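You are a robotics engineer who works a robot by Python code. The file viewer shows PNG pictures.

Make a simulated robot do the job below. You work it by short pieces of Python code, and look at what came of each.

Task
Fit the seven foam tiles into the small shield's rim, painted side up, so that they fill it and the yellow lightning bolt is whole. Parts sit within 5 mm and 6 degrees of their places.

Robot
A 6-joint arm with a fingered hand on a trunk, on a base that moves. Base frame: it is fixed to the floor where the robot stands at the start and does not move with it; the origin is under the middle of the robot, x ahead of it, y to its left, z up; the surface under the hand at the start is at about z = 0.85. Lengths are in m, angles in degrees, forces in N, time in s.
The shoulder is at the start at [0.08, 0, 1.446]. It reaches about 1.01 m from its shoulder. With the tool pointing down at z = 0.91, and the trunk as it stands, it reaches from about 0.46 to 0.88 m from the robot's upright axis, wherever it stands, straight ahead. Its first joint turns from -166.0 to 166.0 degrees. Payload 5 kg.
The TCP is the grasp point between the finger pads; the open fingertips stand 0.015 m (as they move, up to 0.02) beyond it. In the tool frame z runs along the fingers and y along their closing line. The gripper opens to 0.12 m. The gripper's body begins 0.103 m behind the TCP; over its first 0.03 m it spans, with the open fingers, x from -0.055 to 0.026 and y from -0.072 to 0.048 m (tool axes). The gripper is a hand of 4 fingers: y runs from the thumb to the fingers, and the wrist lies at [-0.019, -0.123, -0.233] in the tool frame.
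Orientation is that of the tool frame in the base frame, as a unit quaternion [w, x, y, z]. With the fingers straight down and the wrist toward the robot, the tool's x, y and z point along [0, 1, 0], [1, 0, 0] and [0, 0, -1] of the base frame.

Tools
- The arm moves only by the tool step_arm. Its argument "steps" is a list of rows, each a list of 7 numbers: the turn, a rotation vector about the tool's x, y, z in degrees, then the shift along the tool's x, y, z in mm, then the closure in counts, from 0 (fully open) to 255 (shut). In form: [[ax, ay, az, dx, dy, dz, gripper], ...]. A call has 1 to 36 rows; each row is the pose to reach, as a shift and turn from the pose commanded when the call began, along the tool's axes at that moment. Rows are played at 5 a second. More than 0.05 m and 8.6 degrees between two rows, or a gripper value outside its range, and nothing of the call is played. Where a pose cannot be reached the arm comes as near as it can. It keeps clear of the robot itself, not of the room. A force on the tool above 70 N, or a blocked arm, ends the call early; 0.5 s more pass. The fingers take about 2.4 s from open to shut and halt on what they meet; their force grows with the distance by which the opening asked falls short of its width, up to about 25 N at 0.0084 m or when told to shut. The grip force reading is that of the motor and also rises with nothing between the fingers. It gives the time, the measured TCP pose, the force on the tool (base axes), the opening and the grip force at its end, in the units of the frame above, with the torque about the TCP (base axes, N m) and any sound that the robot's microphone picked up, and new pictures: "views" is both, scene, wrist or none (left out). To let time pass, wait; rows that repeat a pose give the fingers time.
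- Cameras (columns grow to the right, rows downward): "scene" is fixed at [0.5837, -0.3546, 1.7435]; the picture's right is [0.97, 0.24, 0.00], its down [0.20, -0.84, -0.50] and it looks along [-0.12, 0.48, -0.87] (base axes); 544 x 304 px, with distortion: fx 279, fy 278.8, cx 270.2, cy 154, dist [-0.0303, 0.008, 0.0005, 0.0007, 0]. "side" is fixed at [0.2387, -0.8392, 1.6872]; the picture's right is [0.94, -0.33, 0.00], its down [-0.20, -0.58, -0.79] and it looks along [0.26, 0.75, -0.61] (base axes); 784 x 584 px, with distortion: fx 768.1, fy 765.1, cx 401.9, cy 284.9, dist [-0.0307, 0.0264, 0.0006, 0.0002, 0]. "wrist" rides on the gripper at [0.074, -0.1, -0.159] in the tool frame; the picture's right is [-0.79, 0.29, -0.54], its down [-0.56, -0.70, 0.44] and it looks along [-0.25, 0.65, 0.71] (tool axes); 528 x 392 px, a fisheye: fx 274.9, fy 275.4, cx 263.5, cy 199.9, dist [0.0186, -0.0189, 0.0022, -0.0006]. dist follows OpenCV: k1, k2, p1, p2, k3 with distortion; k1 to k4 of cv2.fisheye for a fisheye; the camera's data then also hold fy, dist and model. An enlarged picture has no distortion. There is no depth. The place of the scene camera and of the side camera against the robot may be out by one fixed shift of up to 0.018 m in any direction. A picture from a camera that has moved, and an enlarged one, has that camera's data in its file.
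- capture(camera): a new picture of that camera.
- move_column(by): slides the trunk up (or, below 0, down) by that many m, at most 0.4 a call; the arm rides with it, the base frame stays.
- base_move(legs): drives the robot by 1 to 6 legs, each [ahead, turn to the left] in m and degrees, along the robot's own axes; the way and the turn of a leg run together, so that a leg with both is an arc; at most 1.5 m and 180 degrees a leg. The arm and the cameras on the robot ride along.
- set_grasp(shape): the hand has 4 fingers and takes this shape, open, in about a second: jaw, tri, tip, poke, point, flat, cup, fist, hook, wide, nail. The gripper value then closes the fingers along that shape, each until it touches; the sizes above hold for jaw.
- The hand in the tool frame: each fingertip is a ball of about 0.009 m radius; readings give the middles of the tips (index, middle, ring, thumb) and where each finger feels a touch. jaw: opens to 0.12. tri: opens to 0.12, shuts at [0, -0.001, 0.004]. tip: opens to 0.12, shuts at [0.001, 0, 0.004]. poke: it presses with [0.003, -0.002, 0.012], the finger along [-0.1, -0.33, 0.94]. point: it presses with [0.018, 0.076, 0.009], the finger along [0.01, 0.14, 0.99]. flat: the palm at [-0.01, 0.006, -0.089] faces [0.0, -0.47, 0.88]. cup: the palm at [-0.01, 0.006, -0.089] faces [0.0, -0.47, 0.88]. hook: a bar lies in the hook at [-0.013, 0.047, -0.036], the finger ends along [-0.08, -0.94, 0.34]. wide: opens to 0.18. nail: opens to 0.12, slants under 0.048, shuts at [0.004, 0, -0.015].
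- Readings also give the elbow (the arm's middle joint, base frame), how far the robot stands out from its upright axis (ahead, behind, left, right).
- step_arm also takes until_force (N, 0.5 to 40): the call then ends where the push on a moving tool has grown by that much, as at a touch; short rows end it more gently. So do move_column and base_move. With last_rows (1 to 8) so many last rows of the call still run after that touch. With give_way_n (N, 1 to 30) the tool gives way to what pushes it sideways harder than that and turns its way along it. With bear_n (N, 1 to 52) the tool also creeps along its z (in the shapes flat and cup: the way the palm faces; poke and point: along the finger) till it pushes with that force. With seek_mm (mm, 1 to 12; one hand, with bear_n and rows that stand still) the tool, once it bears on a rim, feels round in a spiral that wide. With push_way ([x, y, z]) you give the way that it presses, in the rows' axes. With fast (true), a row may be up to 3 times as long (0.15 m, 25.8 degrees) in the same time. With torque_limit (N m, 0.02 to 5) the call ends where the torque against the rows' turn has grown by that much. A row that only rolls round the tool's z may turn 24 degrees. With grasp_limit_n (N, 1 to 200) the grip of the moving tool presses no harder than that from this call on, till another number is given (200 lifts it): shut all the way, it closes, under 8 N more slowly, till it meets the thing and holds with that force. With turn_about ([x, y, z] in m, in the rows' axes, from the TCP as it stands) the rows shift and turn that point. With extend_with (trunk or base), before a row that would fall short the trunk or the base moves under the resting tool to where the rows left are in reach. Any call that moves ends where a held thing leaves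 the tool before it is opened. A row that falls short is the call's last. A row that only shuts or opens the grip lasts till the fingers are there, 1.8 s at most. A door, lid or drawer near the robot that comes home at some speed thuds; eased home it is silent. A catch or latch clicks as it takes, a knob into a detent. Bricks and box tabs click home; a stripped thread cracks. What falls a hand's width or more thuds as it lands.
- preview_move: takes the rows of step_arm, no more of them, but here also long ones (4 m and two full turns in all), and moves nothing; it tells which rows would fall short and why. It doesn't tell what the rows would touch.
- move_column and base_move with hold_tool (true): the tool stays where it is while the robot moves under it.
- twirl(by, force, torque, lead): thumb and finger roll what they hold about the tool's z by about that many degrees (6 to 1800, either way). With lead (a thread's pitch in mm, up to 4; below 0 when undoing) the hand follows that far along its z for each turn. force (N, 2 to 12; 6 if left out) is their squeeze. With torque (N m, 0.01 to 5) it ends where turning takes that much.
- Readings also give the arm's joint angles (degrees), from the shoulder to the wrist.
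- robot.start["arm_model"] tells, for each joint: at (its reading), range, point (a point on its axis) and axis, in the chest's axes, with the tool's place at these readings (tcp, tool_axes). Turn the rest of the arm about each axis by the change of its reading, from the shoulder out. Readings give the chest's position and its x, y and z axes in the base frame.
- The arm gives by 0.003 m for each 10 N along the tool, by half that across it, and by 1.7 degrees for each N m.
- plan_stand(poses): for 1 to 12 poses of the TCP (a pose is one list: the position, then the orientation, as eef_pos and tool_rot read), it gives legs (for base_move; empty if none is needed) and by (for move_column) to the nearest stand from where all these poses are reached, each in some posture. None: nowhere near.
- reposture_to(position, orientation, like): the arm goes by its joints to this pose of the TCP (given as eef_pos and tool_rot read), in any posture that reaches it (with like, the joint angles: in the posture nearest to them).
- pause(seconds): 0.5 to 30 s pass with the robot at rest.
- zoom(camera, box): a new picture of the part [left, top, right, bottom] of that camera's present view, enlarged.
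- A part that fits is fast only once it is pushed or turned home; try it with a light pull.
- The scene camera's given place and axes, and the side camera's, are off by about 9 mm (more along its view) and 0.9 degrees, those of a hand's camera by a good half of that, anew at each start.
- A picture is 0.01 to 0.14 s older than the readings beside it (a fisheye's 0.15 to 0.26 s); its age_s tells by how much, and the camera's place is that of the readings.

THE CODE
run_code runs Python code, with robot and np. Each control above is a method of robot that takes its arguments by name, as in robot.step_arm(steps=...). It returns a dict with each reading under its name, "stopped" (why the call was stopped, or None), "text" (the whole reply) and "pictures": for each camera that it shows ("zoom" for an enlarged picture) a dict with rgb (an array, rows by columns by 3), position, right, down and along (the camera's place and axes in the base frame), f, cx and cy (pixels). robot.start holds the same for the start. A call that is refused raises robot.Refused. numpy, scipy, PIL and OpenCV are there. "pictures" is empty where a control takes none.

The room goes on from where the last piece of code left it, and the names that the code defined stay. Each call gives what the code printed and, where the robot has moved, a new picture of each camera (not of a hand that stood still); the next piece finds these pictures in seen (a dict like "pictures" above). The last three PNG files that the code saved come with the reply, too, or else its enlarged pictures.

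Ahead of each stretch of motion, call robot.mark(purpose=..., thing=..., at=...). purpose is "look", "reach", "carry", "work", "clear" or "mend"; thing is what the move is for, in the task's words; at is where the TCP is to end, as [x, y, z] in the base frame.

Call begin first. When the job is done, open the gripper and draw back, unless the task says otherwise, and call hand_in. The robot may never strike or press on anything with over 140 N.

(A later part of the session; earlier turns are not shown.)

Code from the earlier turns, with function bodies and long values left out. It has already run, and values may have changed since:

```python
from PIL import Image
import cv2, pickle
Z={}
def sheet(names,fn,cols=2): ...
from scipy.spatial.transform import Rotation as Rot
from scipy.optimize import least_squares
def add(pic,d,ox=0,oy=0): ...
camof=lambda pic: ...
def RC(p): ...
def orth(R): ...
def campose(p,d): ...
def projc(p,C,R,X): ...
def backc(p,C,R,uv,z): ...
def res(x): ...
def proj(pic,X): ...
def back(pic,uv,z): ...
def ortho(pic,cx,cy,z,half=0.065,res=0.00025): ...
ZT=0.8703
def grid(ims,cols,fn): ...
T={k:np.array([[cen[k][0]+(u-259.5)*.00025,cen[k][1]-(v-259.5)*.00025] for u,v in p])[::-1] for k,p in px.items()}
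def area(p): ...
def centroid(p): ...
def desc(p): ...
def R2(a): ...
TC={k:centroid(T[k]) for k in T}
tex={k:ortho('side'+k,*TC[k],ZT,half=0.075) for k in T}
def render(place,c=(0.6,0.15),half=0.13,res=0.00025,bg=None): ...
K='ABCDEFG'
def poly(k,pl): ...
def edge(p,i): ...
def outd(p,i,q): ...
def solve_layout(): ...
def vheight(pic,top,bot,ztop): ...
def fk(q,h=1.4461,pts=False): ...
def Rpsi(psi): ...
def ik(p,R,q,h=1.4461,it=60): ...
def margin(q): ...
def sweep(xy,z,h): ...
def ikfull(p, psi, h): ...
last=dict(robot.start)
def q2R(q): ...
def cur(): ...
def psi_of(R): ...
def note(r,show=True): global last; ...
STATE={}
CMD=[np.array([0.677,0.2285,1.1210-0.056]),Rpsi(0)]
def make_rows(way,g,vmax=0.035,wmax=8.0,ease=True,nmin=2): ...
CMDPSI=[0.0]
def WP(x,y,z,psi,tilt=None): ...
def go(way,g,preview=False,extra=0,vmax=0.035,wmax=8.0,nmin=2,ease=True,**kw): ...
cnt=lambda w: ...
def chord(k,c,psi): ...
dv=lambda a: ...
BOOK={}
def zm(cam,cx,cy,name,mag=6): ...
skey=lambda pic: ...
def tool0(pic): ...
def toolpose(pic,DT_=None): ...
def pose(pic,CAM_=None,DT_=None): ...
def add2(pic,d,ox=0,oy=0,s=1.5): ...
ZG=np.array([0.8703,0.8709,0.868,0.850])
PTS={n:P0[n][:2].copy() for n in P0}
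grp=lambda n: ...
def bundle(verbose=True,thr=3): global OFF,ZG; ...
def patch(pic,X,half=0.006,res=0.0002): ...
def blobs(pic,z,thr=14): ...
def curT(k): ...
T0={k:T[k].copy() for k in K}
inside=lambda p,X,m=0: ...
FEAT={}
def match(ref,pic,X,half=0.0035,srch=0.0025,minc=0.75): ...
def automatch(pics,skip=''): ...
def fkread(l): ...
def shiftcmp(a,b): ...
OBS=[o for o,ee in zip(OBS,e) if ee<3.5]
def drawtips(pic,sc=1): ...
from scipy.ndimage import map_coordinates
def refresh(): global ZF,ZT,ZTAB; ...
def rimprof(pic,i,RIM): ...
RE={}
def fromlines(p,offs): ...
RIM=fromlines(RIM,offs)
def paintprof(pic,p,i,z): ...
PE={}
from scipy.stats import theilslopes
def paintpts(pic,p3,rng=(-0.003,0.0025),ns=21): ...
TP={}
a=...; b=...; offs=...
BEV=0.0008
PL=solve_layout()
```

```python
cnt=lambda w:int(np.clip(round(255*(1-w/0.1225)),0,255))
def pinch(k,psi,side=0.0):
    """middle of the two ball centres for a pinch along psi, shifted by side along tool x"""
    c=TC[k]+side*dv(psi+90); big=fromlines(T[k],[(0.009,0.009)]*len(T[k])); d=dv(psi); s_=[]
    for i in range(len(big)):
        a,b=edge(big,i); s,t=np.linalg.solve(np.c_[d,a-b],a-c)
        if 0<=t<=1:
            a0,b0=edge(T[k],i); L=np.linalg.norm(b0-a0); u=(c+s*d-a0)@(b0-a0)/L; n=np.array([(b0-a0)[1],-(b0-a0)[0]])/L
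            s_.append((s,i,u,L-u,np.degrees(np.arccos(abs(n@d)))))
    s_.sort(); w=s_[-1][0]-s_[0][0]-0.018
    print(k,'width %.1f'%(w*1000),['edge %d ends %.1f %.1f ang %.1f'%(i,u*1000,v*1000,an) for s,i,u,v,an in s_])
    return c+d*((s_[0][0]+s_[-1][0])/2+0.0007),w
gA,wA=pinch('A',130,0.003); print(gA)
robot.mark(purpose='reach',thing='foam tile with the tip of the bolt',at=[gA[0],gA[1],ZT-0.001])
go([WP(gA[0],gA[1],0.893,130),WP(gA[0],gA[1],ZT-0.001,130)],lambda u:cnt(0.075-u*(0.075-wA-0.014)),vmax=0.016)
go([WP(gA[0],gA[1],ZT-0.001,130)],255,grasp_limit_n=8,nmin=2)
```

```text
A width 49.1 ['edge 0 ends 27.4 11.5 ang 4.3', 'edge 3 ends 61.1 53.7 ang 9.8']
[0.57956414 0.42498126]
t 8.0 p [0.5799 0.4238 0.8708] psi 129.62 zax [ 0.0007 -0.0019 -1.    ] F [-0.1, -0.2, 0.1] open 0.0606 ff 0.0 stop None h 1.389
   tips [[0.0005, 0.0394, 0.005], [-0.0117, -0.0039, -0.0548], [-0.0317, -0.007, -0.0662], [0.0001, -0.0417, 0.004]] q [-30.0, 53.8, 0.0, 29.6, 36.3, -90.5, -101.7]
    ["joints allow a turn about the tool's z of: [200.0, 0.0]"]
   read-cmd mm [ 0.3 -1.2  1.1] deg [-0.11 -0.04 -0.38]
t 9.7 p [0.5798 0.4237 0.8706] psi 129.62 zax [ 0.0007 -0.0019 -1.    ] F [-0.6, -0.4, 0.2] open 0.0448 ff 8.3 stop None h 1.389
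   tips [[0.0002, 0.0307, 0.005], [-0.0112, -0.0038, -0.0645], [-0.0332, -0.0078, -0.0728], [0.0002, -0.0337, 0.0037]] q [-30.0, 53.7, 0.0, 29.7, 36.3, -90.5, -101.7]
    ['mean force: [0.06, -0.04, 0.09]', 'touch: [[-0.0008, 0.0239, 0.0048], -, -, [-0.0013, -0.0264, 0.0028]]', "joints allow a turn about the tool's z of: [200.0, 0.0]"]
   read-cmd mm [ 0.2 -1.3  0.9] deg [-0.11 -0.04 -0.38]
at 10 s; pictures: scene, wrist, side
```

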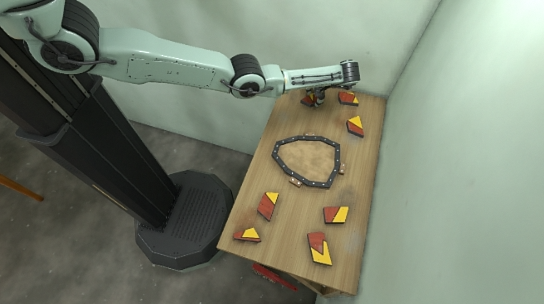

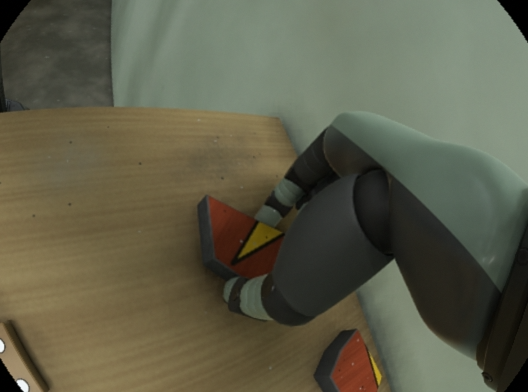

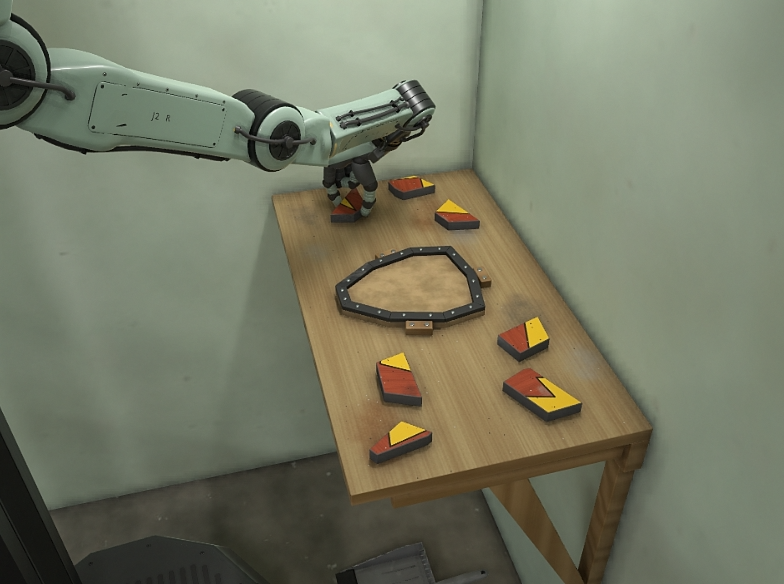

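```python
def rawuv(cam,X):
    p=robot.start['pictures'][cam]; Z['%s_tmp'%cam]=p; STATE['%s_tmp'%cam]=last; BOOK['%s_tmp'%cam]=(CMD[0].copy(),CMD[1].copy())
    C,R=pose('%s_tmp'%cam); q=(np.array(X)-C)@R; r=np.hypot(q[0],q[1])
    if cam=='wrist':
        th=np.arctan2(r,q[2]); d=p['dist']; td=th*(1+d[0]*th**2+d[1]*th**4+d[2]*th**6+d[3]*th**8)
        return p['cx']+p['f']*td*q[0]/r,p['cy']+p['f']*td*q[1]/r
    rr=(r/q[2])**2; s=1+p['dist'][0]*rr+p['dist'][1]*rr**2
    return p['cx']+p['f']*s*q[0]/q[2],p['cy']+p['f']*s*q[1]/q[2]
NS=[10]
def shot(cam,X,mag):
    NS[0]+=1; n='%s#%d'%(cam,NS[0]); zm(cam,*rawuv(cam,X),n,mag); return n
SPK={k:[(n,np.r_[PTS[n]-TC[k],0]) for n in FEAT if n[0]==k] for k in K}
def tpatch(pic,C,R,P,Rt,x,half,res=0.0002):
    n=int(round(2*half/res))+1; u=(np.arange(n)-(n-1)/2)*res; XX,YY=np.meshgrid(x[0]+u,x[1]-u)
    W=np.c_[XX.ravel(),YY.ravel(),np.zeros(n*n)]@Rt.T+P
    uv=projc(Z[pic],C,R,W).astype(np.float32); h,w=Z[pic]['rgb'].shape[:2]
    if uv.min()<1 or uv[:,0].max()>w-2 or uv[:,1].max()>h-2: return None
    return cv2.remap(Z[pic]['rgb'],uv[:,0].reshape(n,n),uv[:,1].reshape(n,n),cv2.INTER_CUBIC).astype(np.float32)
# points on the black bolt line, in the tile frame, with their normals
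BL={}
for k in K:
    im=tex[k].astype(np.float32); g=cv2.GaussianBlur(im[...,0],(0,0),2.5)
    m=np.zeros(g.shape,np.uint8); cv2.fillPoly(m,[np.round(np.c_[(TP[k]-TC[k])[:,0]/.00025+299.5,-(TP[k]-TC[k])[:,1]/.00025+299.5]).astype(np.int32)],1)
    m=cv2.erode(m,np.ones((25,25)))>0; dark=(g<75)&m
    nlab,lab,st,_=cv2.connectedComponentsWithStats(dark.astype(np.uint8)); dark=np.isin(lab,[i for i in range(1,nlab) if st[i,4]>150])
    ys,xs=np.where(dark); o=np.argsort(g[ys,xs]); pts=[]
    for y_,x_ in zip(ys[o],xs[o]):
        if all(np.hypot(x_-a,y_-b)>18 for a,b,_ in pts):
            sel=np.hypot(xs-x_,ys-y_)<18; ev,V=np.linalg.eigh(np.cov(xs[sel],-ys[sel]))
            if ev[1]>4*ev[0]: pts.append((x_,y_,V[:,0]))
    BL[k]=[(np.array([(a-299.5)*.00025,-(b-299.5)*.00025,0]),np.r_[n,0]) for a,b,n in pts]
def texpatch(k,x,half,res=0.0002):
    n=int(round(2*half/res))+1; u=(np.arange(n)-(n-1)/2)*res; XX,YY=np.meshgrid(x[0]+u,x[1]-u)
    return cv2.remap(tex[k],(XX/.00025+299.5).astype(np.float32),(-YY/.00025+299.5).astype(np.float32),cv2.INTER_CUBIC).astype(np.float32)
def sub(c,i): return .5*(c[i-1]-c[i+1])/(c[i-1]-2*c[i]+c[i+1])
def tilefit(k,pics,P,Rt,flat=False,verbose=True,rngs=(0.004,0.0025,0.0015,0.001)):
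    P=np.array(P,float); loc=np.c_[TP[k]-TC[k],np.zeros(len(TP[k]))]; poses={p:pose(p) for p in pics}
    for rg in rngs:
        M=[] # pic, uv, local point, local normal
        for pic in pics:
            C,R=poses[pic]
            for i,s,o,uv in paintpts(pic,loc@Rt.T+P,(-rg-0.0008,rg+0.0005)):
                a,b=edge(loc,i); t=(b-a)/np.linalg.norm(b-a); M.append((pic,uv,a,np.array([t[1],-t[0],0]),0))
            for xl,nl in BL[k]:
                b=tpatch(pic,C,R,P,Rt,xl,0.0025+rg)
                if b is None: continue
                a=texpatch(k,xl,0.0025); c=cv2.matchTemplate(cv2.GaussianBlur(b[...,0],(0,0),1.5),cv2.GaussianBlur(a[...,0],(0,0),1.5),cv2.TM_CCOEFF_NORMED)
                d=np.arange(-int(rg/.0002)+1,int(rg/.0002)); c0=(c.shape[0]-1)/2; pr=map_coordinates(c,[c0-d*nl[1],c0+d*nl[0]],order=2,mode='nearest'); j=pr.argmax()
                if pr[j]>0.85 and 0<j<len(d)-1: M.append((pic,projc(Z[pic],C,R,P+Rt@(xl+nl*(d[j]+sub(pr,j))*.0002))[0],xl,nl,1))
            if rg<=0.0025:
              for n,xl in SPK[k]:
                b=tpatch(pic,C,R,P,Rt,xl,0.0022+rg)
                if b is None: continue
                a=texpatch(k,xl,0.0022); c=cv2.matchTemplate(cv2.GaussianBlur(b.mean(2),(0,0),2),cv2.GaussianBlur(a.mean(2),(0,0),2),cv2.TM_CCOEFF_NORMED); _,m,_,(i,j)=cv2.minMaxLoc(c); c0=(c.shape[0]-1)/2
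                if m>0.8 and 0<i<c.shape[1]-1 and 0<j<c.shape[0]-1:
                    uv=projc(Z[pic],C,R,P+Rt@(xl+[(i+sub(c[j],i)-c0)*.0002,-(j+sub(c[:,i],j)-c0)*.0002,0]))[0]
                    M+=[(pic,uv,xl,np.array([1.,0,0]),2),(pic,uv,xl,np.array([0,1.,0]),2)]
        Cs=np.array([poses[m[0]][0] for m in M]); D=np.array([poses[m[0]][1]@[(m[1][0]-Z[m[0]]['cx'])/Z[m[0]]['f'],(m[1][1]-Z[m[0]]['cy'])/Z[m[0]]['f'],1] for m in M])
        A_=np.array([m[2] for m in M]); N_=np.array([m[3] for m in M])
        def f(d):
            Rn=Rot.from_rotvec(d[3:]).as_matrix()@Rt; c=(Cs-P-d[:3])@Rn; dd=D@Rn; X=c-dd*(c[:,2]/dd[:,2])[:,None]
            pri=np.r_[d[:3]/0.02,d[3:]/0.2]*0.2
            if flat: pri=np.r_[pri,(P[2]+d[2]-flat)*2e4,Rn[:2,2]*2e3]
            return np.r_[((X-A_)*N_).sum(1)*1000,pri]
        s=least_squares(f,np.zeros(6),loss='cauchy',f_scale=max(0.15,rg*200),x_scale=[1e-3]*3+[0.02]*3)
        P=P+s.x[:3]; Rt=Rot.from_rotvec(s.x[3:]).as_matrix()@Rt
    r=s.fun[:len(M)]
    if verbose: print(k,'P',np.round(P*1000,1),'yaw %.2f'%yaw(Rt),'tilt',np.round(np.degrees(Rt[:2,2]),2),{p:(sum(m[0]==p for m in M),round(float(np.median([abs(e) for m,e in zip(M,r) if m[0]==p] or [0])),2)) for p in pics})
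    return P,Rt
yaw=lambda R:np.degrees(np.arctan2(R[1,0]-R[0,1],R[0,0]+R[1,1]))
Rz=lambda a:Rot.from_euler('z',a,degrees=True).as_matrix()
def overlay(pic,items,rim=True):
    im=Z[pic]['rgb'].copy()
    def pl(X,col):
        C,R=pose(pic)
        if ((X-C)@R[:,2]).min()>0.01: cv2.polylines(im,[np.round(np.clip(proj(pic,X),-5000,5000)*16).astype(np.int32)],True,col,1,cv2.LINE_AA,4)
    for k,P,Rt in items: pl(np.c_[TP[k]-TC[k],np.zeros(len(TP[k]))]@Rt.T+P,(0,255,255))
    if rim: pl(np.c_[RIM,np.full(9,ZF+0.008)],(255,0,255))
    return im
def look(X,wm=2.6): return [shot('wrist',X,wm),shot('side',X,6),shot('scene',X,6)]
pics=look(np.r_[TC['A'],ZT])
P,Rt=tilefit('A',pics,np.r_[TC['A'],ZT],np.eye(3))
for p in pics[:2]: tilefit('A',[p],P,Rt)
pt,Rtool=toolpose(pics[0]); HOLD=(Rtool.T@(P-pt),Rtool.T@Rt); print(HOLD[0]*1000)
grid([overlay(p,[('A',P,Rt)]) for p in pics],3,'s1.png')
```

```text
A P [579.9 429.7 871.3] yaw -0.02 tilt [ 0.67 -0.47] {'wrist#11': (60, 0.05), 'side#12': (91, 0.04), 'scene#13': (59, 0.08)}
A P [580.  429.4 871.9] yaw -0.00 tilt [ 0.48 -0.39] {'wrist#11': (60, 0.02)}
A P [580.4 431.3 870.3] yaw -0.07 tilt [ 0.64 -0.49] {'side#12': (91, 0.04)}
[-3.62791555  3.96001797 -1.12778972]
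at 10 s; pictures: none, as the robot has not moved
```

```python
def toolfor(k,pl,dz,psi_hint):
    Rw=Rz(pl[2]); Pw=np.r_[pl[:2],ZF+0.020+dz]
    Rtool=Rw@HOLD[1].T; p=Pw-Rtool@HOLD[0]
    ps=psi_of(Rtool); ps+=360*round((psi_hint-ps)/360)
    return (p,Rtool,ps)
def up(dz,dx=0,dy=0,dpsi=0): return (CMD[0]+[dx,dy,dz],Rz(dpsi)@CMD[1],CMDPSI[0]+dpsi)
hv=toolfor('A',PL['A'],0.016,0); print(hv[0],hv[2])
way=[up(0.025),WP(0.568,0.375,0.935,105),WP(0.53,0.18,0.93,15),hv]
go(way,255,preview=True)
robot.mark(purpose='carry',thing='foam tile with the tip of the bolt',at=[float(v) for v in toolfor('A',PL['A'],0.001,0)[0]])
go(way,255)
```

```text
[0.52020673 0.14619268 0.89764314] -0.7496165062282899
19 rows; every row is in reach
fingertips at the last pose, as now bent (base frame): [[0.55, 0.146, 0.892], [0.517, 0.136, 0.963], [0.513, 0.114, 0.971], [0.486, 0.147, 0.894]]
t 14.0 p [0.5194 0.1485 0.8952] psi -0.97 zax [-0.0113 -0.0027 -0.9999] F [0.1, -0.4, -0.4] open 0.0443 ff 7.9 stop None h 1.389
   tips [[0.0002, 0.0307, 0.005], [-0.0115, -0.0024, -0.0684], [-0.0319, -0.0059, -0.0785], [0.0002, -0.0337, 0.0037]] q [-22.2, -0.3, 0.0, 122.3, -13.5, -88.1, 19.3]
    ['touch: [[-0.0008, 0.0231, 0.005], -, -, [-0.0009, -0.0276, 0.0033]]', "joints allow a turn about the tool's z of: [50.0, -100.0]"]
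   read-cmd mm [-0.8  2.3 -2.4] deg [ 0.02 -0.19 -0.22]
at 14 s; pictures: scene, wrist, side
```

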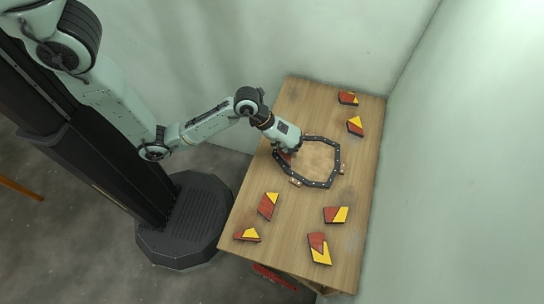

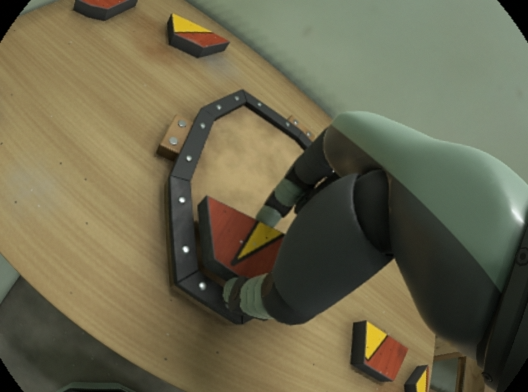

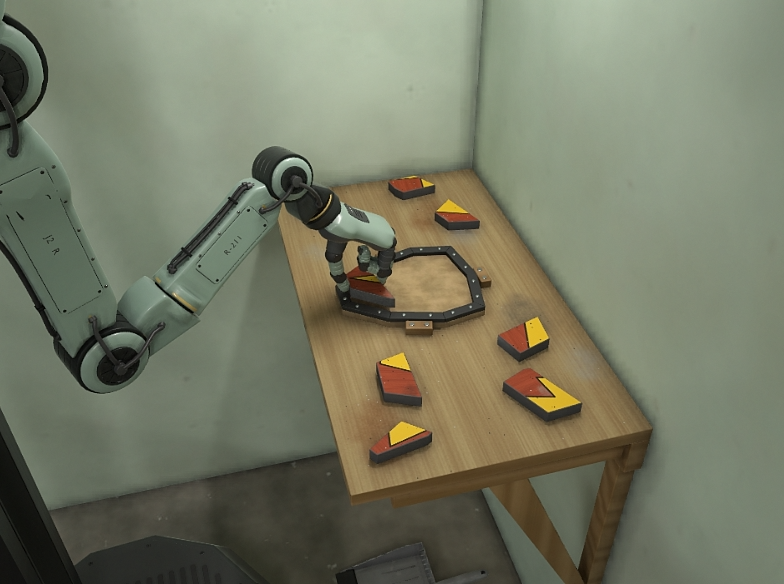

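```python
note(robot.pause(seconds=0.5))
def tool0(pic):
    l=STATE[pic]; pr,Rr=np.array(l['eef_pos']),q2R(l['tool_rot']); pf,Rf=fkread(l)
    return 0.5*(pr+pf),Rot.from_rotvec(0.5*Rot.from_matrix(Rf@Rr.T).as_rotvec()).as_matrix()@Rr
def heldguess():
    p,R=cur(); return p+R@HOLD[0],R@HOLD[1]
P,Rt=heldguess(); pics=look(P)
st=[]
for c,m in [((110,110),2.5),((200,60),3.5),((200,130),3.5),((110,210),2.5),((380,345),4),((190,240),3.5),((105,25),4)]:
    NS[0]+=1; n='wrist#%d'%NS[0]; zm('wrist',*c,n,m); st.append(n)
automatch(st,skip='A'); e=bundle(); OBS=[o for o,ee in zip(OBS,e) if ee<3.5]
print('ZG-ZT',ZG[0]-ZT,'shift',{k:np.round((curT(k)-T0[k]).mean(0)*1000,1).tolist() for k in 'ABG'})
P,Rt=tilefit('A',pics,P,Rt)
tilefit('A',pics[1:],P,Rt); tilefit('A',pics[:1],P,Rt)
print(PL['A'])
grid([overlay(p,[('A',P,Rt)]) for p in pics],3,'s1.png')
```

```text
t 14.5 p [0.5194 0.1485 0.8952] psi -0.89 zax [-0.0142 -0.0027 -0.9999] F [0.2, 1.1, -0.3] open 0.0443 ff 7.6 stop None h 1.389
   tips [[0.0002, 0.0307, 0.005], [-0.0115, -0.0024, -0.0684], [-0.0319, -0.0059, -0.0785], [0.0002, -0.0337, 0.0037]] q [-22.2, -0.3, 0.0, 122.3, -13.6, -88.1, 19.2]
    ['mean force: [-0.35, -0.52, -0.46]', 'touch: [[-0.0014, 0.0231, 0.0048], -, -, [-0.0006, -0.0271, 0.0028]]']
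{('wrist', 14.5): 52}
side [-8.15  4.63  6.9  -0.13  0.47  0.16]
scene [-3.7   4.47 -8.96 -0.14  0.33  0.01]
wrist [ 5.11  3.66  3.76 -0.68  0.03 -0.62]
z [0.8706 0.8704 0.8676 0.8506] sd [1.99 2.02 2.06 2.  ] off [[0.5, -0.0, -1.3], [0.3, -0.2, 0.7]] n 532 med 0.16133506104318046
 dT 0.0 [-0.01  0.21 -0.25 -0.03  0.02  0.02]
 dT 2.2 [ 0.14  0.05  0.21  0.   -0.    0.  ]
 dT 6.0 [ 0.12 -0.13 -0.06  0.    0.   -0.01]
 dT 6.5 [-0.12  0.05 -0.22 -0.05 -0.03 -0.03]
 dT 14.5 [-0.12 -0.17  0.32 -0.02 -0.03  0.03]
tips mm [[0.0, 0.6], [0.6, 0.3], [-0.1, 0.5], [-0.2, 0.1], [0.0, -0.2], [0.4, 0.7], [0.4, -0.1], [-0.4, 0.2], [-0.1, -0.7], [-0.3, -1.0], [0.0, -0.3], [0.1, -0.2]]
ZG-ZT -0.0001289472481225129 shift {'A': [-0.4, -9.0], 'B': [-1.0, -9.7], 'G': [-4.2, -6.0]}
A P [522.6 143.7 896.8] yaw -130.77 tilt [-0.38  0.27] {'wrist#14': (59, 0.03), 'side#15': (85, 0.08), 'scene#16': (35, 0.06)}
A P [522.7 143.9 896.8] yaw -130.88 tilt [-0.55  0.25] {'side#15': (85, 0.05), 'scene#16': (35, 0.05)}
A P [522.7 143.6 896.6] yaw -130.73 tilt [-0.36  0.21] {'wrist#14': (59, 0.02)}
[   0.52413524    0.1425169  -130.58366365]
at 15 s; pictures: scene, wrist, side
```

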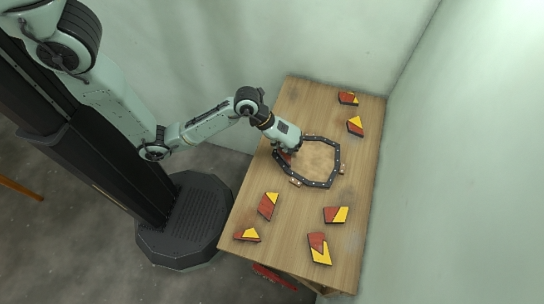

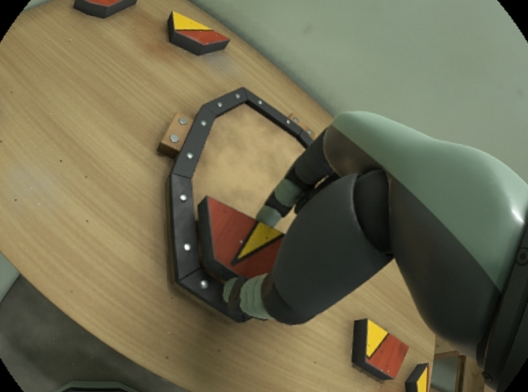

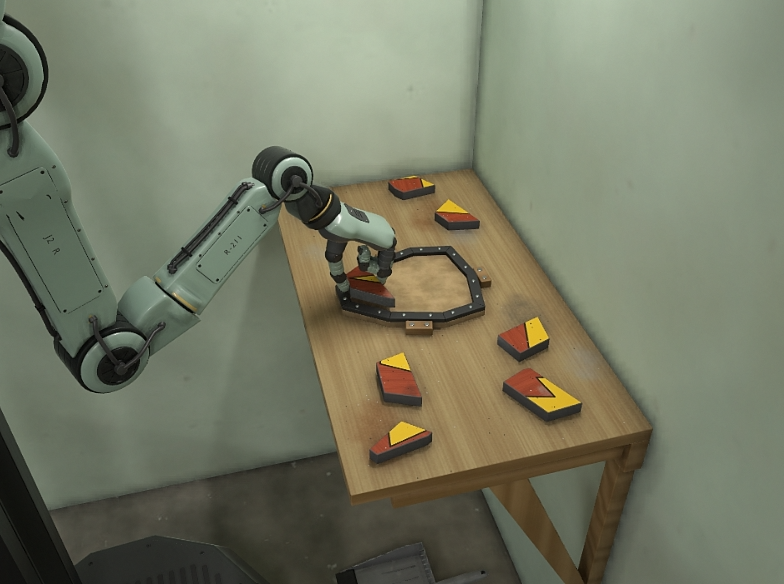

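```python
RE={}
for i in range(9):
    for pic in ['sideR1','sideR2','wristR1','wristR2']+st:
        far,o=rimprof(pic,i,RIM)
        if len(o)>=12 and np.std(o[:,1]-np.polyval(np.polyfit(o[:,0],o[:,1],1),o[:,0]))<0.0001 and np.abs(o[:,1]).max()<0.001: RE.setdefault(i,[]).append((pic,far,o))
offs=[]
for i in range(9):
    c=np.mean([np.polyfit(o[:,0],o[:,1],1) for pic,far,o in RE[i]],0); offs.append((c[1],c[0]+c[1]))
print(np.round(np.array(offs)*1000,2).tolist(),[len(RE[i]) for i in range(9)])
RIM=fromlines(RIM,offs); ZT=ZG[0]; ZTAB=ZT-0.02; ZF=ZTAB+0.012
init=dict(PL); PL=solve_layout(); print(PL['A'])
def sync(pic=None):
    """set my book to the best estimate of the present pose"""
    if pic is None:
        STATE['tmp']=last; p,R=tool0('tmp')
    else: p,R=toolpose(pic)
    ps=psi_of(R); ps+=360*round((CMDPSI[0]-ps)/360); CMD[0]=p.copy(); CMD[1]=R.copy(); CMDPSI[0]=ps
def sethold(P,Rt):
    global HOLD
    HOLD=(CMD[1].T@(P-CMD[0]),CMD[1].T@Rt); print('hold',np.round(HOLD[0]*1000,1))
sync(pics[0]); sethold(P,Rt)
a=toolfor('A',PL['A'],0.0115,0); b=toolfor('A',PL['A'],0.002,0)
robot.mark(purpose='carry',thing='foam tile with the tip of the bolt',at=[float(v) for v in b[0]])
go([a,b],255,vmax=0.004,until_force=3)
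P,Rt=heldguess(); pics=look(P); P,Rt=tilefit('A',pics[1:],P,Rt)
grid([overlay(p,[('A',P,Rt)]) for p in pics],3,'s1.png')
```

```text
Traceback (most recent call last):
  File "code30", line 9, in <module>
    c=np.mean([np.polyfit(o[:,0],o[:,1],1) for pic,far,o in RE[i]],0); offs.append((c[1],c[0]+c[1]))
                                                            ~~^^^
KeyError: 4
at 15 s; pictures: none, as the robot has not moved
```

```python
def rimshift(RE):
    A_=[];b_=[];c0=RIM.mean(0)
    for i in RE:
        a,b=edge(RIM,i); t=(b-a)/np.linalg.norm(b-a); n=np.array([t[1],-t[0]])
        for pic,far,o in RE[i]:
            for s,d in o:
                q=a+(b-a)*s-c0; A_.append([n[0],n[1],q[0]*n[1]-q[1]*n[0]]); b_.append(d)
    A_=np.array(A_); b_=np.array(b_)
    s=least_squares(lambda x:np.r_[(A_@x-b_)*1000,x*[50,50,5]],np.zeros(3),loss='cauchy',f_scale=0.2,x_scale=1e-3); return s.x,np.median(np.abs(s.fun))
sh,md=rimshift(RE); print(sh*[1000,1000,57.3],md,{i:len(RE[i]) for i in RE})
RIM=(RIM-RIM.mean(0))@R2(np.degrees(sh[2])).T+RIM.mean(0)+sh[:2]
ZT=ZG[0]; ZTAB=ZT-0.02; ZF=ZTAB+0.012
init=dict(PL); PL=solve_layout(); print(PL['A'])
def sync(pic=None):
    """set my book to the best estimate of the present pose"""
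    if pic is None:
        STATE['tmp']=last; p,R=tool0('tmp')
    else: p,R=toolpose(pic)
    ps=psi_of(R); ps+=360*round((CMDPSI[0]-ps)/360); CMD[0]=p.copy(); CMD[1]=R.copy(); CMDPSI[0]=ps
def sethold(P,Rt):
    global HOLD
    HOLD=(CMD[1].T@(P-CMD[0]),CMD[1].T@Rt); print('hold',np.round(HOLD[0]*1000,1))
assert np.abs(sh[:2]).max()<0.0006
sync(pics[0]); sethold(P,Rt)
a=toolfor('A',PL['A'],0.0115,0); b=toolfor('A',PL['A'],0.002,0)
robot.mark(purpose='carry',thing='foam tile with the tip of the bolt',at=[float(v) for v in b[0]])
go([a,b],255,vmax=0.004,until_force=3)
P,Rt=heldguess(); pics=look(P); P,Rt=tilefit('A',pics[1:],P,Rt)
grid([overlay(p,[('A',P,Rt)]) for p in pics],3,'s1.png')
```

```text
[-0.08140271 -0.07278494 -0.02124964] 0.04564839929004875 {0: 3, 1: 5, 2: 4, 3: 1, 5: 1, 6: 2, 7: 1, 8: 1}
gaps rim, tile [1.202918   1.98451582] rms 0.18668496045734168 [-0.8  0.7  0.2 -0.2 -0.   0.3  0.2  0.   0.1 -0.1 -0.  -0.   0.  -0.   0.  -0.1  0.  -0.   0.1 -0.1 -0.  -0.  -0.1  0.  -0.2  0.1  0.1  0.  -0.2  0.2 -0.1
 -0.  -0.   0.2  0.1 -0.1  0.1 -0.1 -0.   0.2 -0.1 -0.  -0.1  0.   0.1  0.1  0.  -0.1]
[   0.52405318    0.14247387 -130.60491156]
hold [-3.8  3.2 -1.8]
t 15.8 p [0.5201 0.1461 0.8867] psi -0.81 zax [-0.0254  0.003  -0.9997] F [0.7, -0.1, -0.1] open 0.0443 ff 8.3 stop None h 1.389
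   tips [[0.0002, 0.0307, 0.005], [-0.0115, -0.0024, -0.0684], [-0.0319, -0.0059, -0.0785], [0.0002, -0.0337, 0.0037]] q [-21.5, -0.5, 0.0, 120.8, -12.7, -86.9, 19.2]
    ['touch: [[-0.0018, 0.0241, 0.0044], -, -, [-0.0005, -0.0257, 0.0032]]', "joints allow a turn about the tool's z of: [60.0, -100.0]"]
   read-cmd mm [-0.8 -0.2  3.8] deg [ 0.14  0.34 -0.16]
A P [524.4 142.2 886.7] yaw -130.58 tilt [0.16 1.48] {'side#25': (85, 0.03), 'scene#26': (36, 0.06)}
at 16 s; pictures: scene, wrist, side
```

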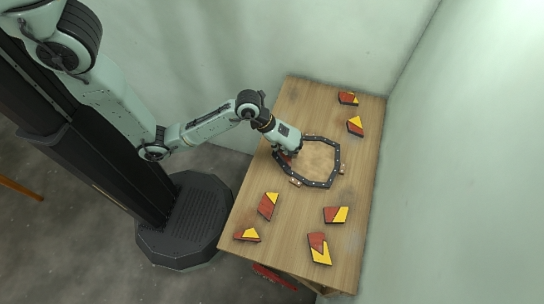

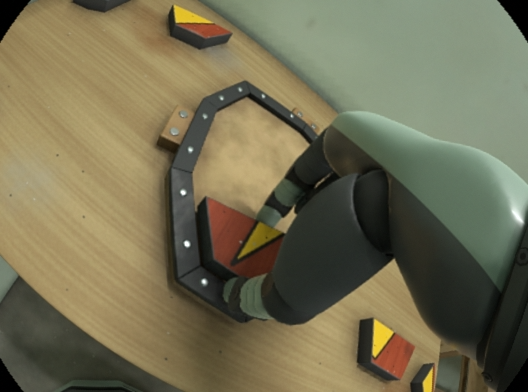

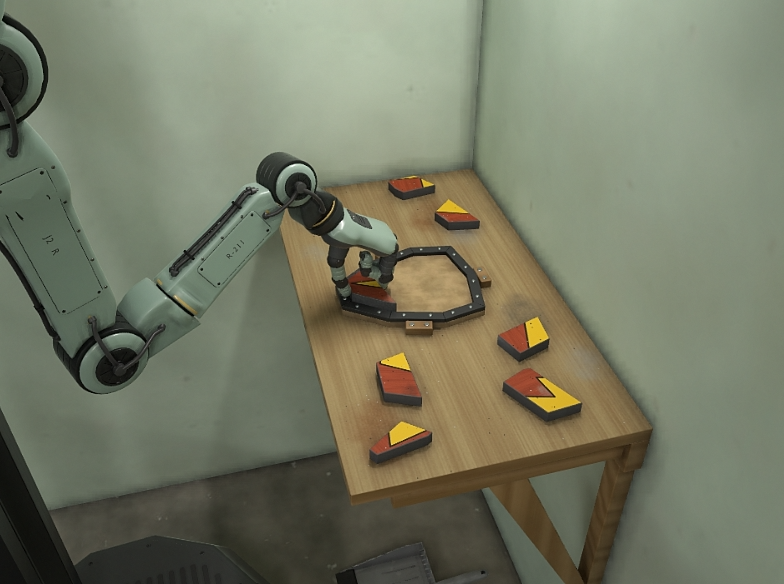

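```python
print(last['wrist_force'],last['torque'],fkread(last)[0],CMD[0])
Pw,Rw=tilefit('A',pics[:1],P,Rt); pt,Rtool=toolpose(pics[0]); print('in hand',np.round(Rtool.T@(Pw-pt)*1000,1),np.degrees(Rot.from_matrix((Rtool.T@Rw)@HOLD[1].T).as_rotvec()))
grid([overlay(p,[('A',P,Rt)]) for p in pics]+[Z[p]['rgb'] for p in pics],3,'s4.png')
```

```text
[0.7, -0.1, -0.1] [-0.03, 0.02, 0.02] [0.52100487 0.14565734 0.88365355] [0.52087684 0.14631381 0.88290152]
A P [523.8 142.1 886.8] yaw -130.52 tilt [0.28 1.22] {'wrist#24': (59, 0.01)}
in hand [-3.7  3.3 -1.7] [-0.06995893 -1.33112933 -0.21123154]
at 16 s; pictures: none, as the robot has not moved
```

View /workdir/runs/start0/s4.png

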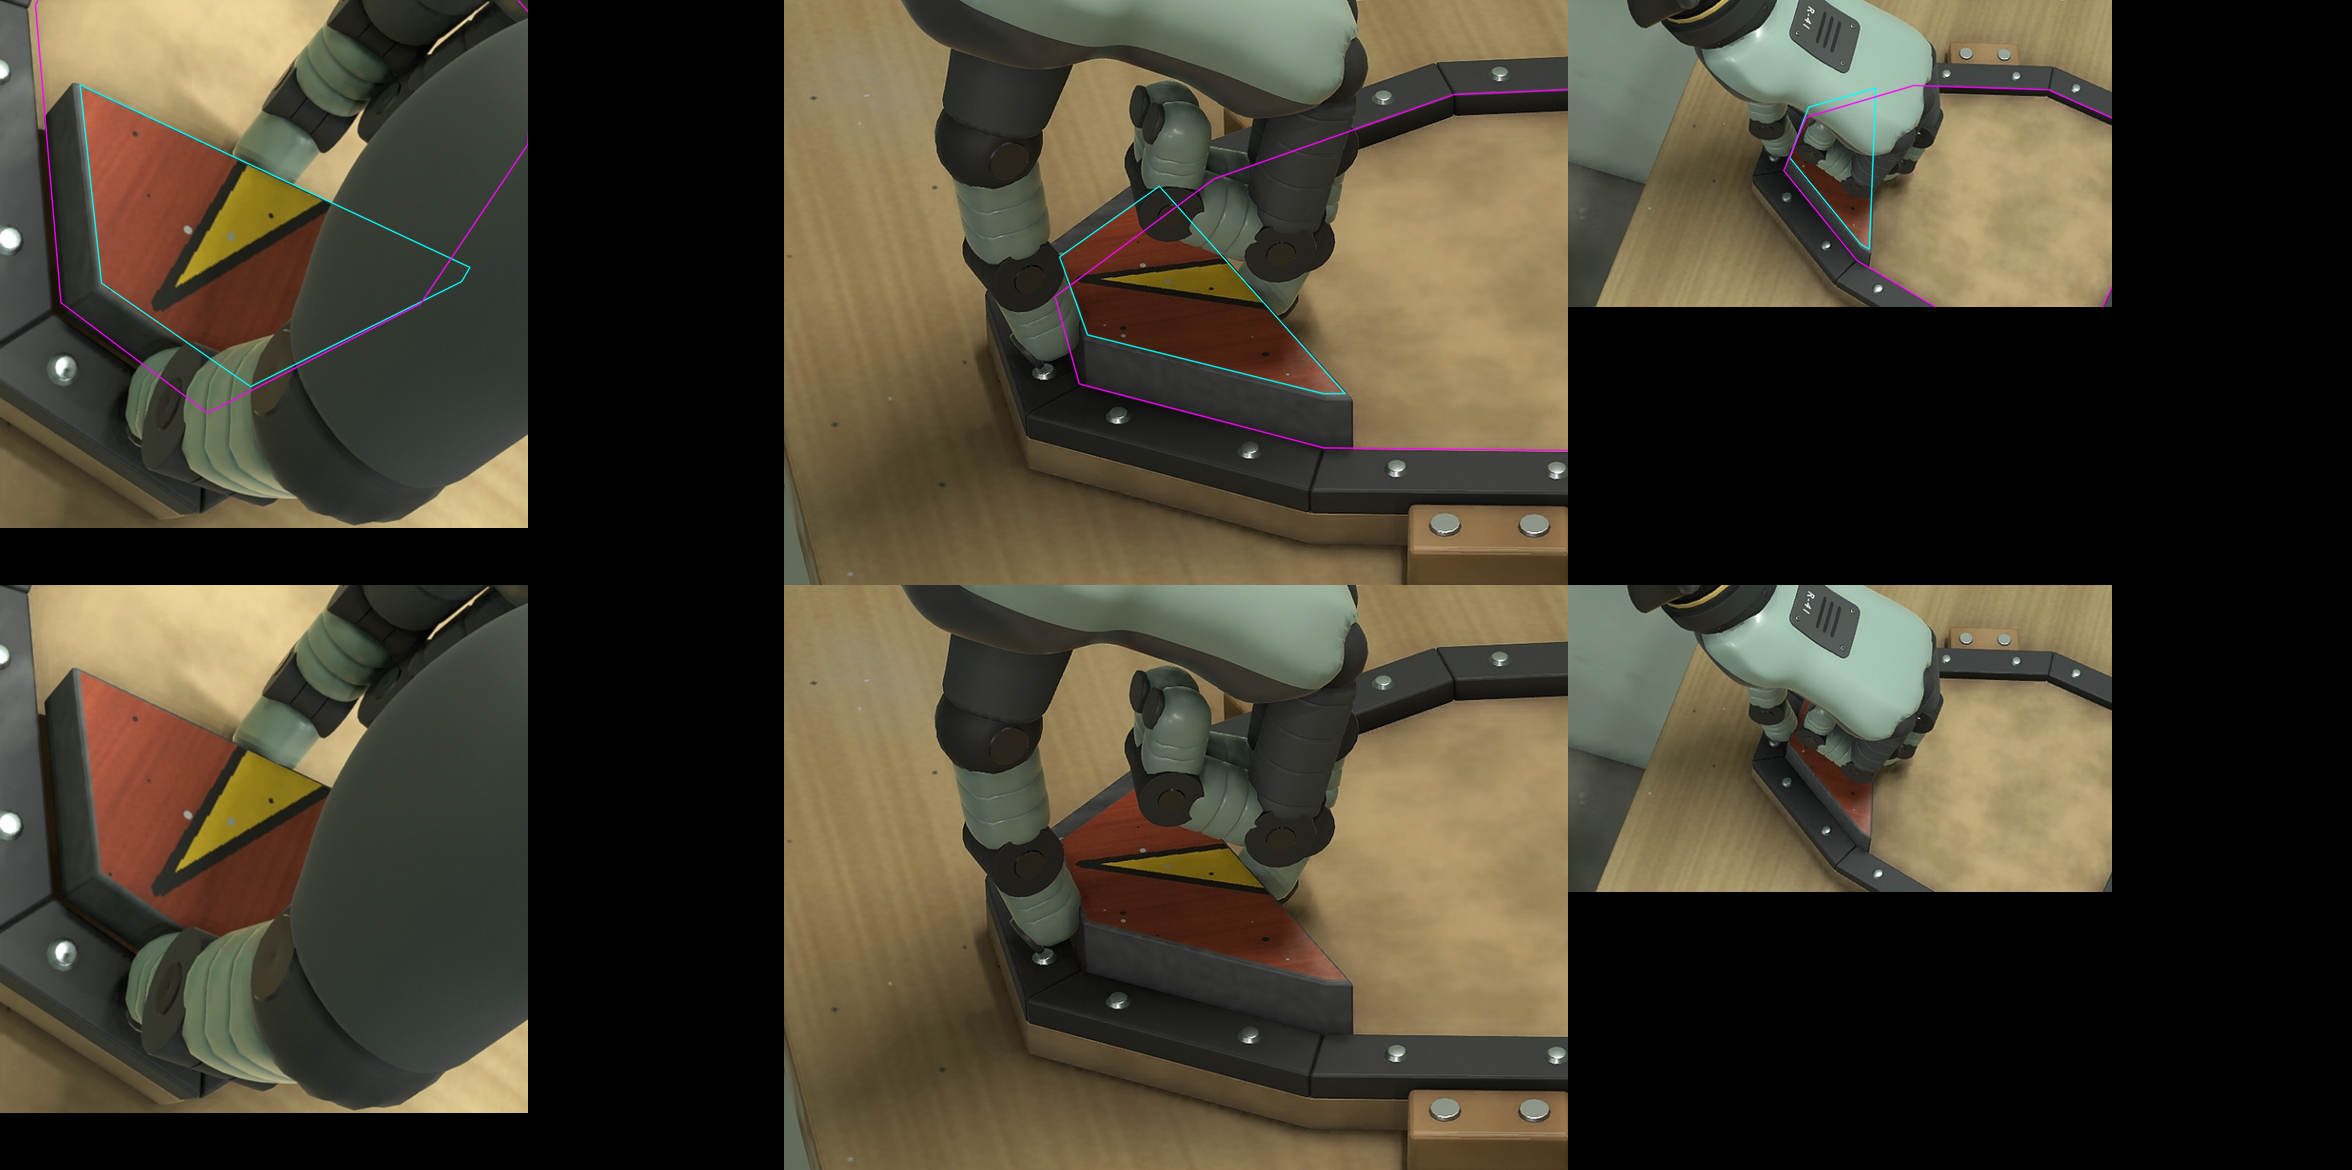

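```python
def release(w,down=0.001,lift=0.035,thing='foam tile'):
    g=cnt(w); R0=CMD[1]; rows=[]
    v=lambda dz:[0.,0.,0.]+[float(a) for a in np.round(R0.T@np.array([0,0,dz])*1000,2)]
    if down: rows.append(v(-down)+[255])
    rows.append(v(-down)+[g])
    for s in (0.15,0.5,1.0): rows.append(v(-down+lift*s)+[g])
    robot.mark(purpose='clear',thing=thing,at=[float(a) for a in CMD[0]+[0,0,lift-down]])
    r=note(robot.step_arm(steps=rows)); CMD[0]=CMD[0]+[0,0,lift-down]
    return r
sync(); release(wA+0.011,thing='foam tile with the tip of the bolt')
NOW={}
def placed(k,guess=None,fn='s5.png'):
    P,Rt=guess if guess is not None else (np.r_[PL[k][:2],ZF+0.02],Rz(PL[k][2]))
    pics=look(P); P,Rt=tilefit(k,pics[1:],P,Rt); NOW[k]=(P,Rt)
    print('  off mm',np.round((P-np.r_[PL[k][:2],ZF+0.02])*1000,2),'deg %.2f'%((yaw(Rt)-PL[k][2]+180)%360-180))
    grid([overlay(p,[(k,P,Rt)],False) for p in pics],3,fn); return pics
pics=placed('A')
```

```text
t 18.0 p [0.5208 0.1454 0.9186] psi -0.81 zax [-0.0226  0.003  -0.9997] F [0.3, -0.2, -0.1] open 0.0591 ff 0.0 stop None h 1.389
   tips [[-0.0001, 0.038, 0.0048], [-0.0101, -0.0038, -0.0559], [-0.0335, -0.0084, -0.0657], [0.0002, -0.0397, 0.004]] q [-21.4, 1.5, 0.0, 124.7, -12.6, -92.5, 17.8]
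    ["joints allow a turn about the tool's z of: [50.0, -90.0]"]
A P [524.7 141.8 882.7] yaw -129.87 tilt [-0.15 -0.05] {'side#28': (101, 0.03), 'scene#29': (52, 0.08)}
  off mm [ 0.6  -0.68  0.07] deg 0.74
at 18 s; pictures: scene, wrist, side
```

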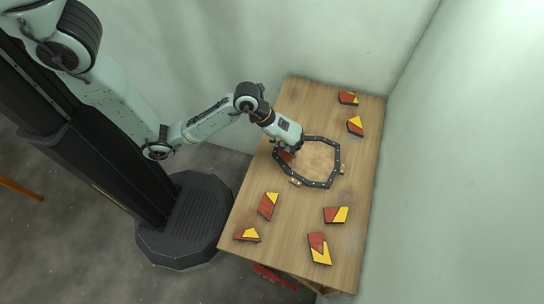

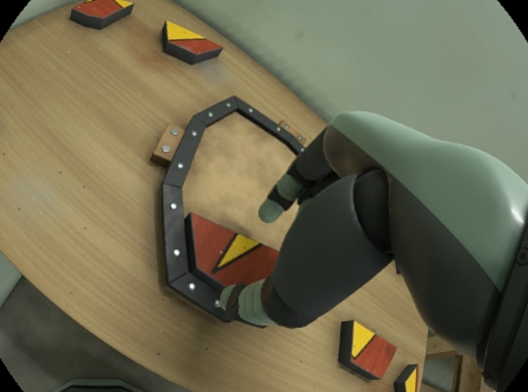

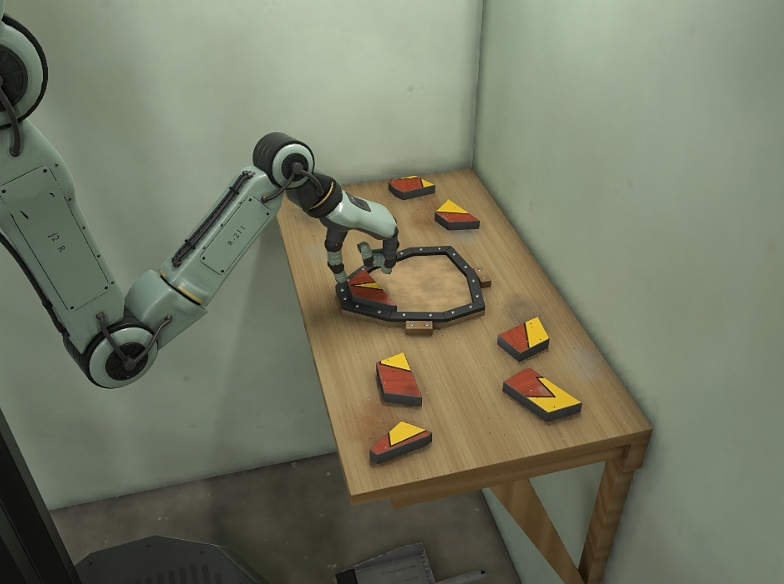

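```python
W1=back('sideA',(0,218),ZTAB)[0,:2]; W2=back('sideC',(483,20),ZTAB)[0,:2]; W3=back('sideF',(783,278),ZTAB)[0,:2]
def walldist(X):
    X=np.array(X)[:2]; t=(W2-W1)/np.linalg.norm(W2-W1); u=(W3-W2)/np.linalg.norm(W3-W2)
    return round(float((X-W1)@[t[1],-t[0]]),3),round(float((X-W2)@[u[1],-u[0]]),3)
START={}
for k in 'BCDEFG':
    START[k]=tilefit(k,['side'+k,'scene'+k],np.r_[TC[k],ZT],np.eye(3),verbose=False); print(k,np.round((START[k][0]-np.r_[TC[k],ZT])*1000,2))
def clear(g,psi):
    for n,v in {'index':(0.0,0.06,0),'knuckle':(0.012,0.055,-0.045),'palm':(0.029,0.05,-0.1),'box':(0.029,0.077,0),'box2':(-0.06,0.077,0),'cam':(0.074,-0.1,-0.16),'wrist':(-0.019,-0.123,-0.23)}.items(): print(n,walldist(np.r_[g,0]+Rpsi(psi)@v),end=' ')
    print()
gB,wB=pinch('B',28.5,-0.0005); clear(gB,28.5)
def reach(k,g,w,psi,mid,thing,zoff=-0.0005,pv=True,gap=0.016):
    sync(); w0=last['opening']
    way=mid+[WP(g[0],g[1],ZT+0.032,psi),WP(g[0],g[1],ZT+zoff,psi)]
    gf=lambda u:cnt(w0+(w+gap-w0)*min(1,u*1.8))
    # a long leg, then a slower straight way down, all in one call
    rows,_=make_rows(way[:-1],gf,ease=False); R0=CMD[1]
    rows=[[a*0.45 for a in rows[0][:6]]+[rows[0][6]]]+rows
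    for dz in (0.017,0.007,0.002,0.0): rows.append(rows[-1][:3]+[float(a) for a in np.round(R0.T@(way[-1][0]+[0,0,dz]-CMD[0])*1000,2)]+[rows[-1][6]])
    t=robot.preview_move(steps=rows)['text']; print(len(rows),t.split('\n')[0])
    if not t.startswith('every row is in reach'): print(t); return
    robot.mark(purpose='reach',thing=thing,at=[float(a) for a in way[-1][0]])
    note(robot.step_arm(steps=rows)); CMDPSI[0]=psi; sync(); print('   err mm',np.round((CMD[0]-way[-1][0])*1000,1),'fk',np.round((fkread(last)[0]-way[-1][0])*1000,1))
    return way[-1]
tg=reach('B',gB,wB,28.5,[WP(0.56,0.21,0.935,5),WP(0.69,0.42,0.93,25)],'foam tile with two yellow corners')
```

```text
B [ 0.26 -0.06  0.01]
C [ 0.12 -0.14  0.03]
D [-0.2   0.1  -0.02]
E [-0.31  0.1   0.03]
F [-0.23 -0.16  0.12]
G [-0.34 -0.12  0.09]
B width 65.6 ['edge 0 ends 12.8 11.8 ang 0.9', 'edge 2 ends 41.0 16.4 ang 0.2']
index (0.03, 0.11) knuckle (0.022, 0.121) palm (0.011, 0.135) box (-0.004, 0.112) box2 (0.07, 0.063) cam (0.055, 0.285) wrist (0.146, 0.253) 
16 every row is in reach
t 21.5 p [0.7186 0.4649 0.8703] psi 28.66 zax [ 0.0017 -0.001  -1.    ] F [-0.5, 0.9, 0.5] open 0.0802 ff 0.1 stop None h 1.389
   tips [[-0.0004, 0.0479, 0.0049], [-0.0101, -0.0038, -0.0559], [-0.0335, -0.0084, -0.0657], [-0.0003, -0.0505, 0.0038]] q [-35.7, 47.0, 0.0, 43.3, -5.3, -53.6, 8.7]
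    ["joints allow a turn about the tool's z of: [40.0, -30.0]"]
   err mm [ 0.5  1.6 -0. ] fk [ 0.2  0.9 -0.2]
at 22 s; pictures: scene, wrist, side
```

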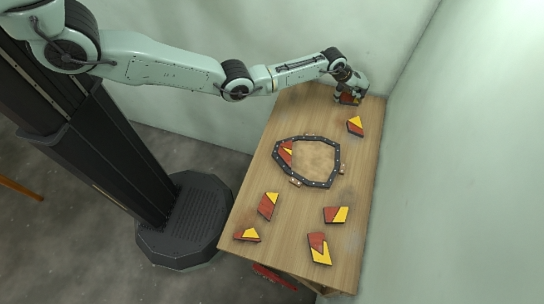

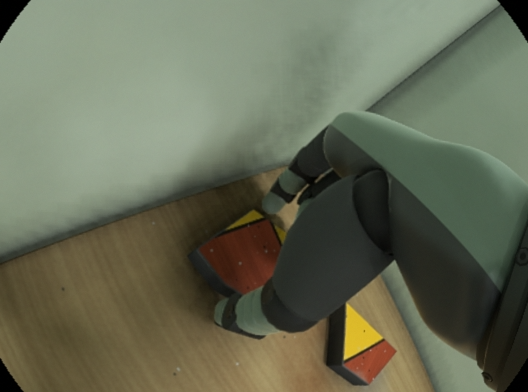

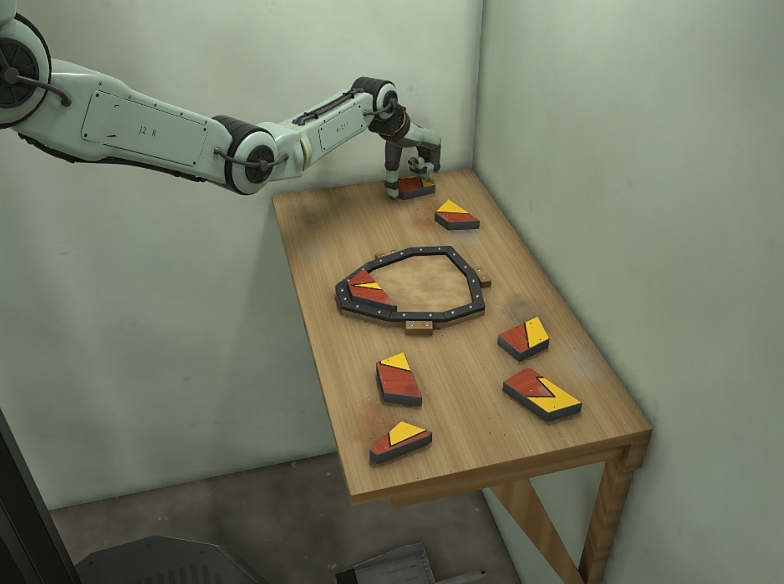

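```python
def grip(k,tg,F=8):
    d=tg[0]-CMD[0]; v=[0.,0.,0.]+[float(a) for a in np.round(CMD[1].T@d*1000,2)] if np.linalg.norm(d)>0.0012 else [0.]*6
    r=note(robot.step_arm(steps=[v+[255],v+[255]],grasp_limit_n=F)); sync()
    pics=look(START[k][0]); P,Rt=tilefit(k,pics,*START[k]); print('   moved',np.round((P-START[k][0])*1000,1))
    Pw,Rw=tilefit(k,pics[:1],P,Rt); pt,Rtool=toolpose(pics[0])
    global HOLD
    HOLD=(Rtool.T@(Pw-pt),Rtool.T@Rw); print('   hold',np.round(HOLD[0]*1000,1))
    grid([overlay(p,[(k,P,Rt)],False) for p in pics],3,'s6.png'); return P,Rt
def hover_measure(k,fn='s7.png'):
    note(robot.pause(seconds=0.5),False); sync()
    P,Rt=heldguess(); pics=look(P)
    Pw,Rw=tilefit(k,pics[:1],P,Rt); P2,R2_=tilefit(k,pics[1:],Pw,Rw); P,Rt=tilefit(k,pics,Pw,Rw)
    print('  off mm',np.round((P-np.r_[PL[k][:2],ZF+0.02])*1000,2),'deg %.2f'%((yaw(Rt)-PL[k][2]+180)%360-180))
    sethold(P,Rt); grid([overlay(p,[(k,P,Rt)]) for p in pics],3,fn); return P,Rt,pics
P,Rt=grip('B',tg)
assert abs(last['opening']-wB)<0.008
hv=toolfor('B',PL['B'],0.025,-57); print(hv[0],hv[2])
way=[up(0.02,0,-0.002),WP(0.69,0.40,0.93,15),WP(0.59,0.21,0.93,-48),hv]
rows=go(way,255,preview=True)
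robot.mark(purpose='carry',thing='foam tile with two yellow corners',at=[float(v) for v in toolfor('B',PL['B'],0.002,-57)[0]])
go(way,255)
P,Rt,pics=hover_measure('B')
```

```text
t 22.4 p [0.7175 0.4621 0.8706] psi 28.66 zax [ 0.0017 -0.001  -1.    ] F [0.5, -1.0, -0.6] open 0.0656 ff 2.6 stop None h 1.389
   tips [[0.0, 0.0399, 0.0051], [-0.0101, -0.0038, -0.0559], [-0.0335, -0.0084, -0.0657], [-0.0003, -0.044, 0.0043]] q [-35.7, 46.7, 0.0, 44.0, -5.3, -53.9, 8.6]
    ['touch: [[0.0005, 0.032, 0.0054], -, -, [-0.0005, -0.0346, 0.0034]]', "joints allow a turn about the tool's z of: [40.0, -30.0]"]
B P [718.2 463.  870.8] yaw 0.00 tilt [-0.   -0.01] {'wrist#30': (58, 0.5), 'side#31': (76, 0.05), 'scene#32': (62, 0.15)}
   moved [-0.4 -0.4  0.2]
B P [724.7 463.8 859.5] yaw -0.29 tilt [-5.33 -2.98] {'wrist#30': (55, 0.12)}
   hold [-2.3  6.9 11.2]
[0.56498708 0.18200598 0.91941343] -56.46497766811023
14 rows; every row is in reach
fingertips at the last pose, as now bent (base frame): [[0.586, 0.148, 0.911], [0.557, 0.174, 0.977], [0.537, 0.164, 0.987], [0.54, 0.218, 0.921]]
t 25.7 p [0.568  0.1792 0.9197] psi -56.38 zax [-0.0597  0.08   -0.995 ] F [-0.1, -0.1, 0.8] open 0.0607 ff 8.1 stop None h 1.389
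   tips [[0.0001, 0.0383, 0.0057], [-0.0111, -0.0042, -0.0696], [-0.033, -0.0047, -0.0781], [-0.0001, -0.0432, 0.0026]] q [-31.0, 20.0, 0.0, 101.2, -34.9, -115.2, 70.5]
    ['touch: [[-0.0002, 0.0319, 0.0052], -, -, [0.0002, -0.0351, 0.0024]]', "joints allow a turn about the tool's z of: [0.0, -160.0]"]
   read-cmd mm [ 3.  -2.8  0.3] deg [-0.33 -0.05  0.1 ]
B P [567.6 179.7 918.9] yaw -85.06 tilt [ 3.5  -5.43] {'wrist#33': (55, 0.03)}
B P [566.4 179.6 919.5] yaw -84.90 tilt [ 3.21 -5.36] {'side#34': (57, 0.02), 'scene#35': (21, 0.09)}
B P [566.5 179.6 919.5] yaw -84.98 tilt [ 3.11 -5.32] {'wrist#33': (37, 0.4), 'side#34': (56, 0.04), 'scene#35': (21, 0.11)}
  off mm [ 0.27  3.66 36.86] deg 0.48
hold [-0.6 -0.6 -0.9]
at 26 s; pictures: scene, wrist, side
```

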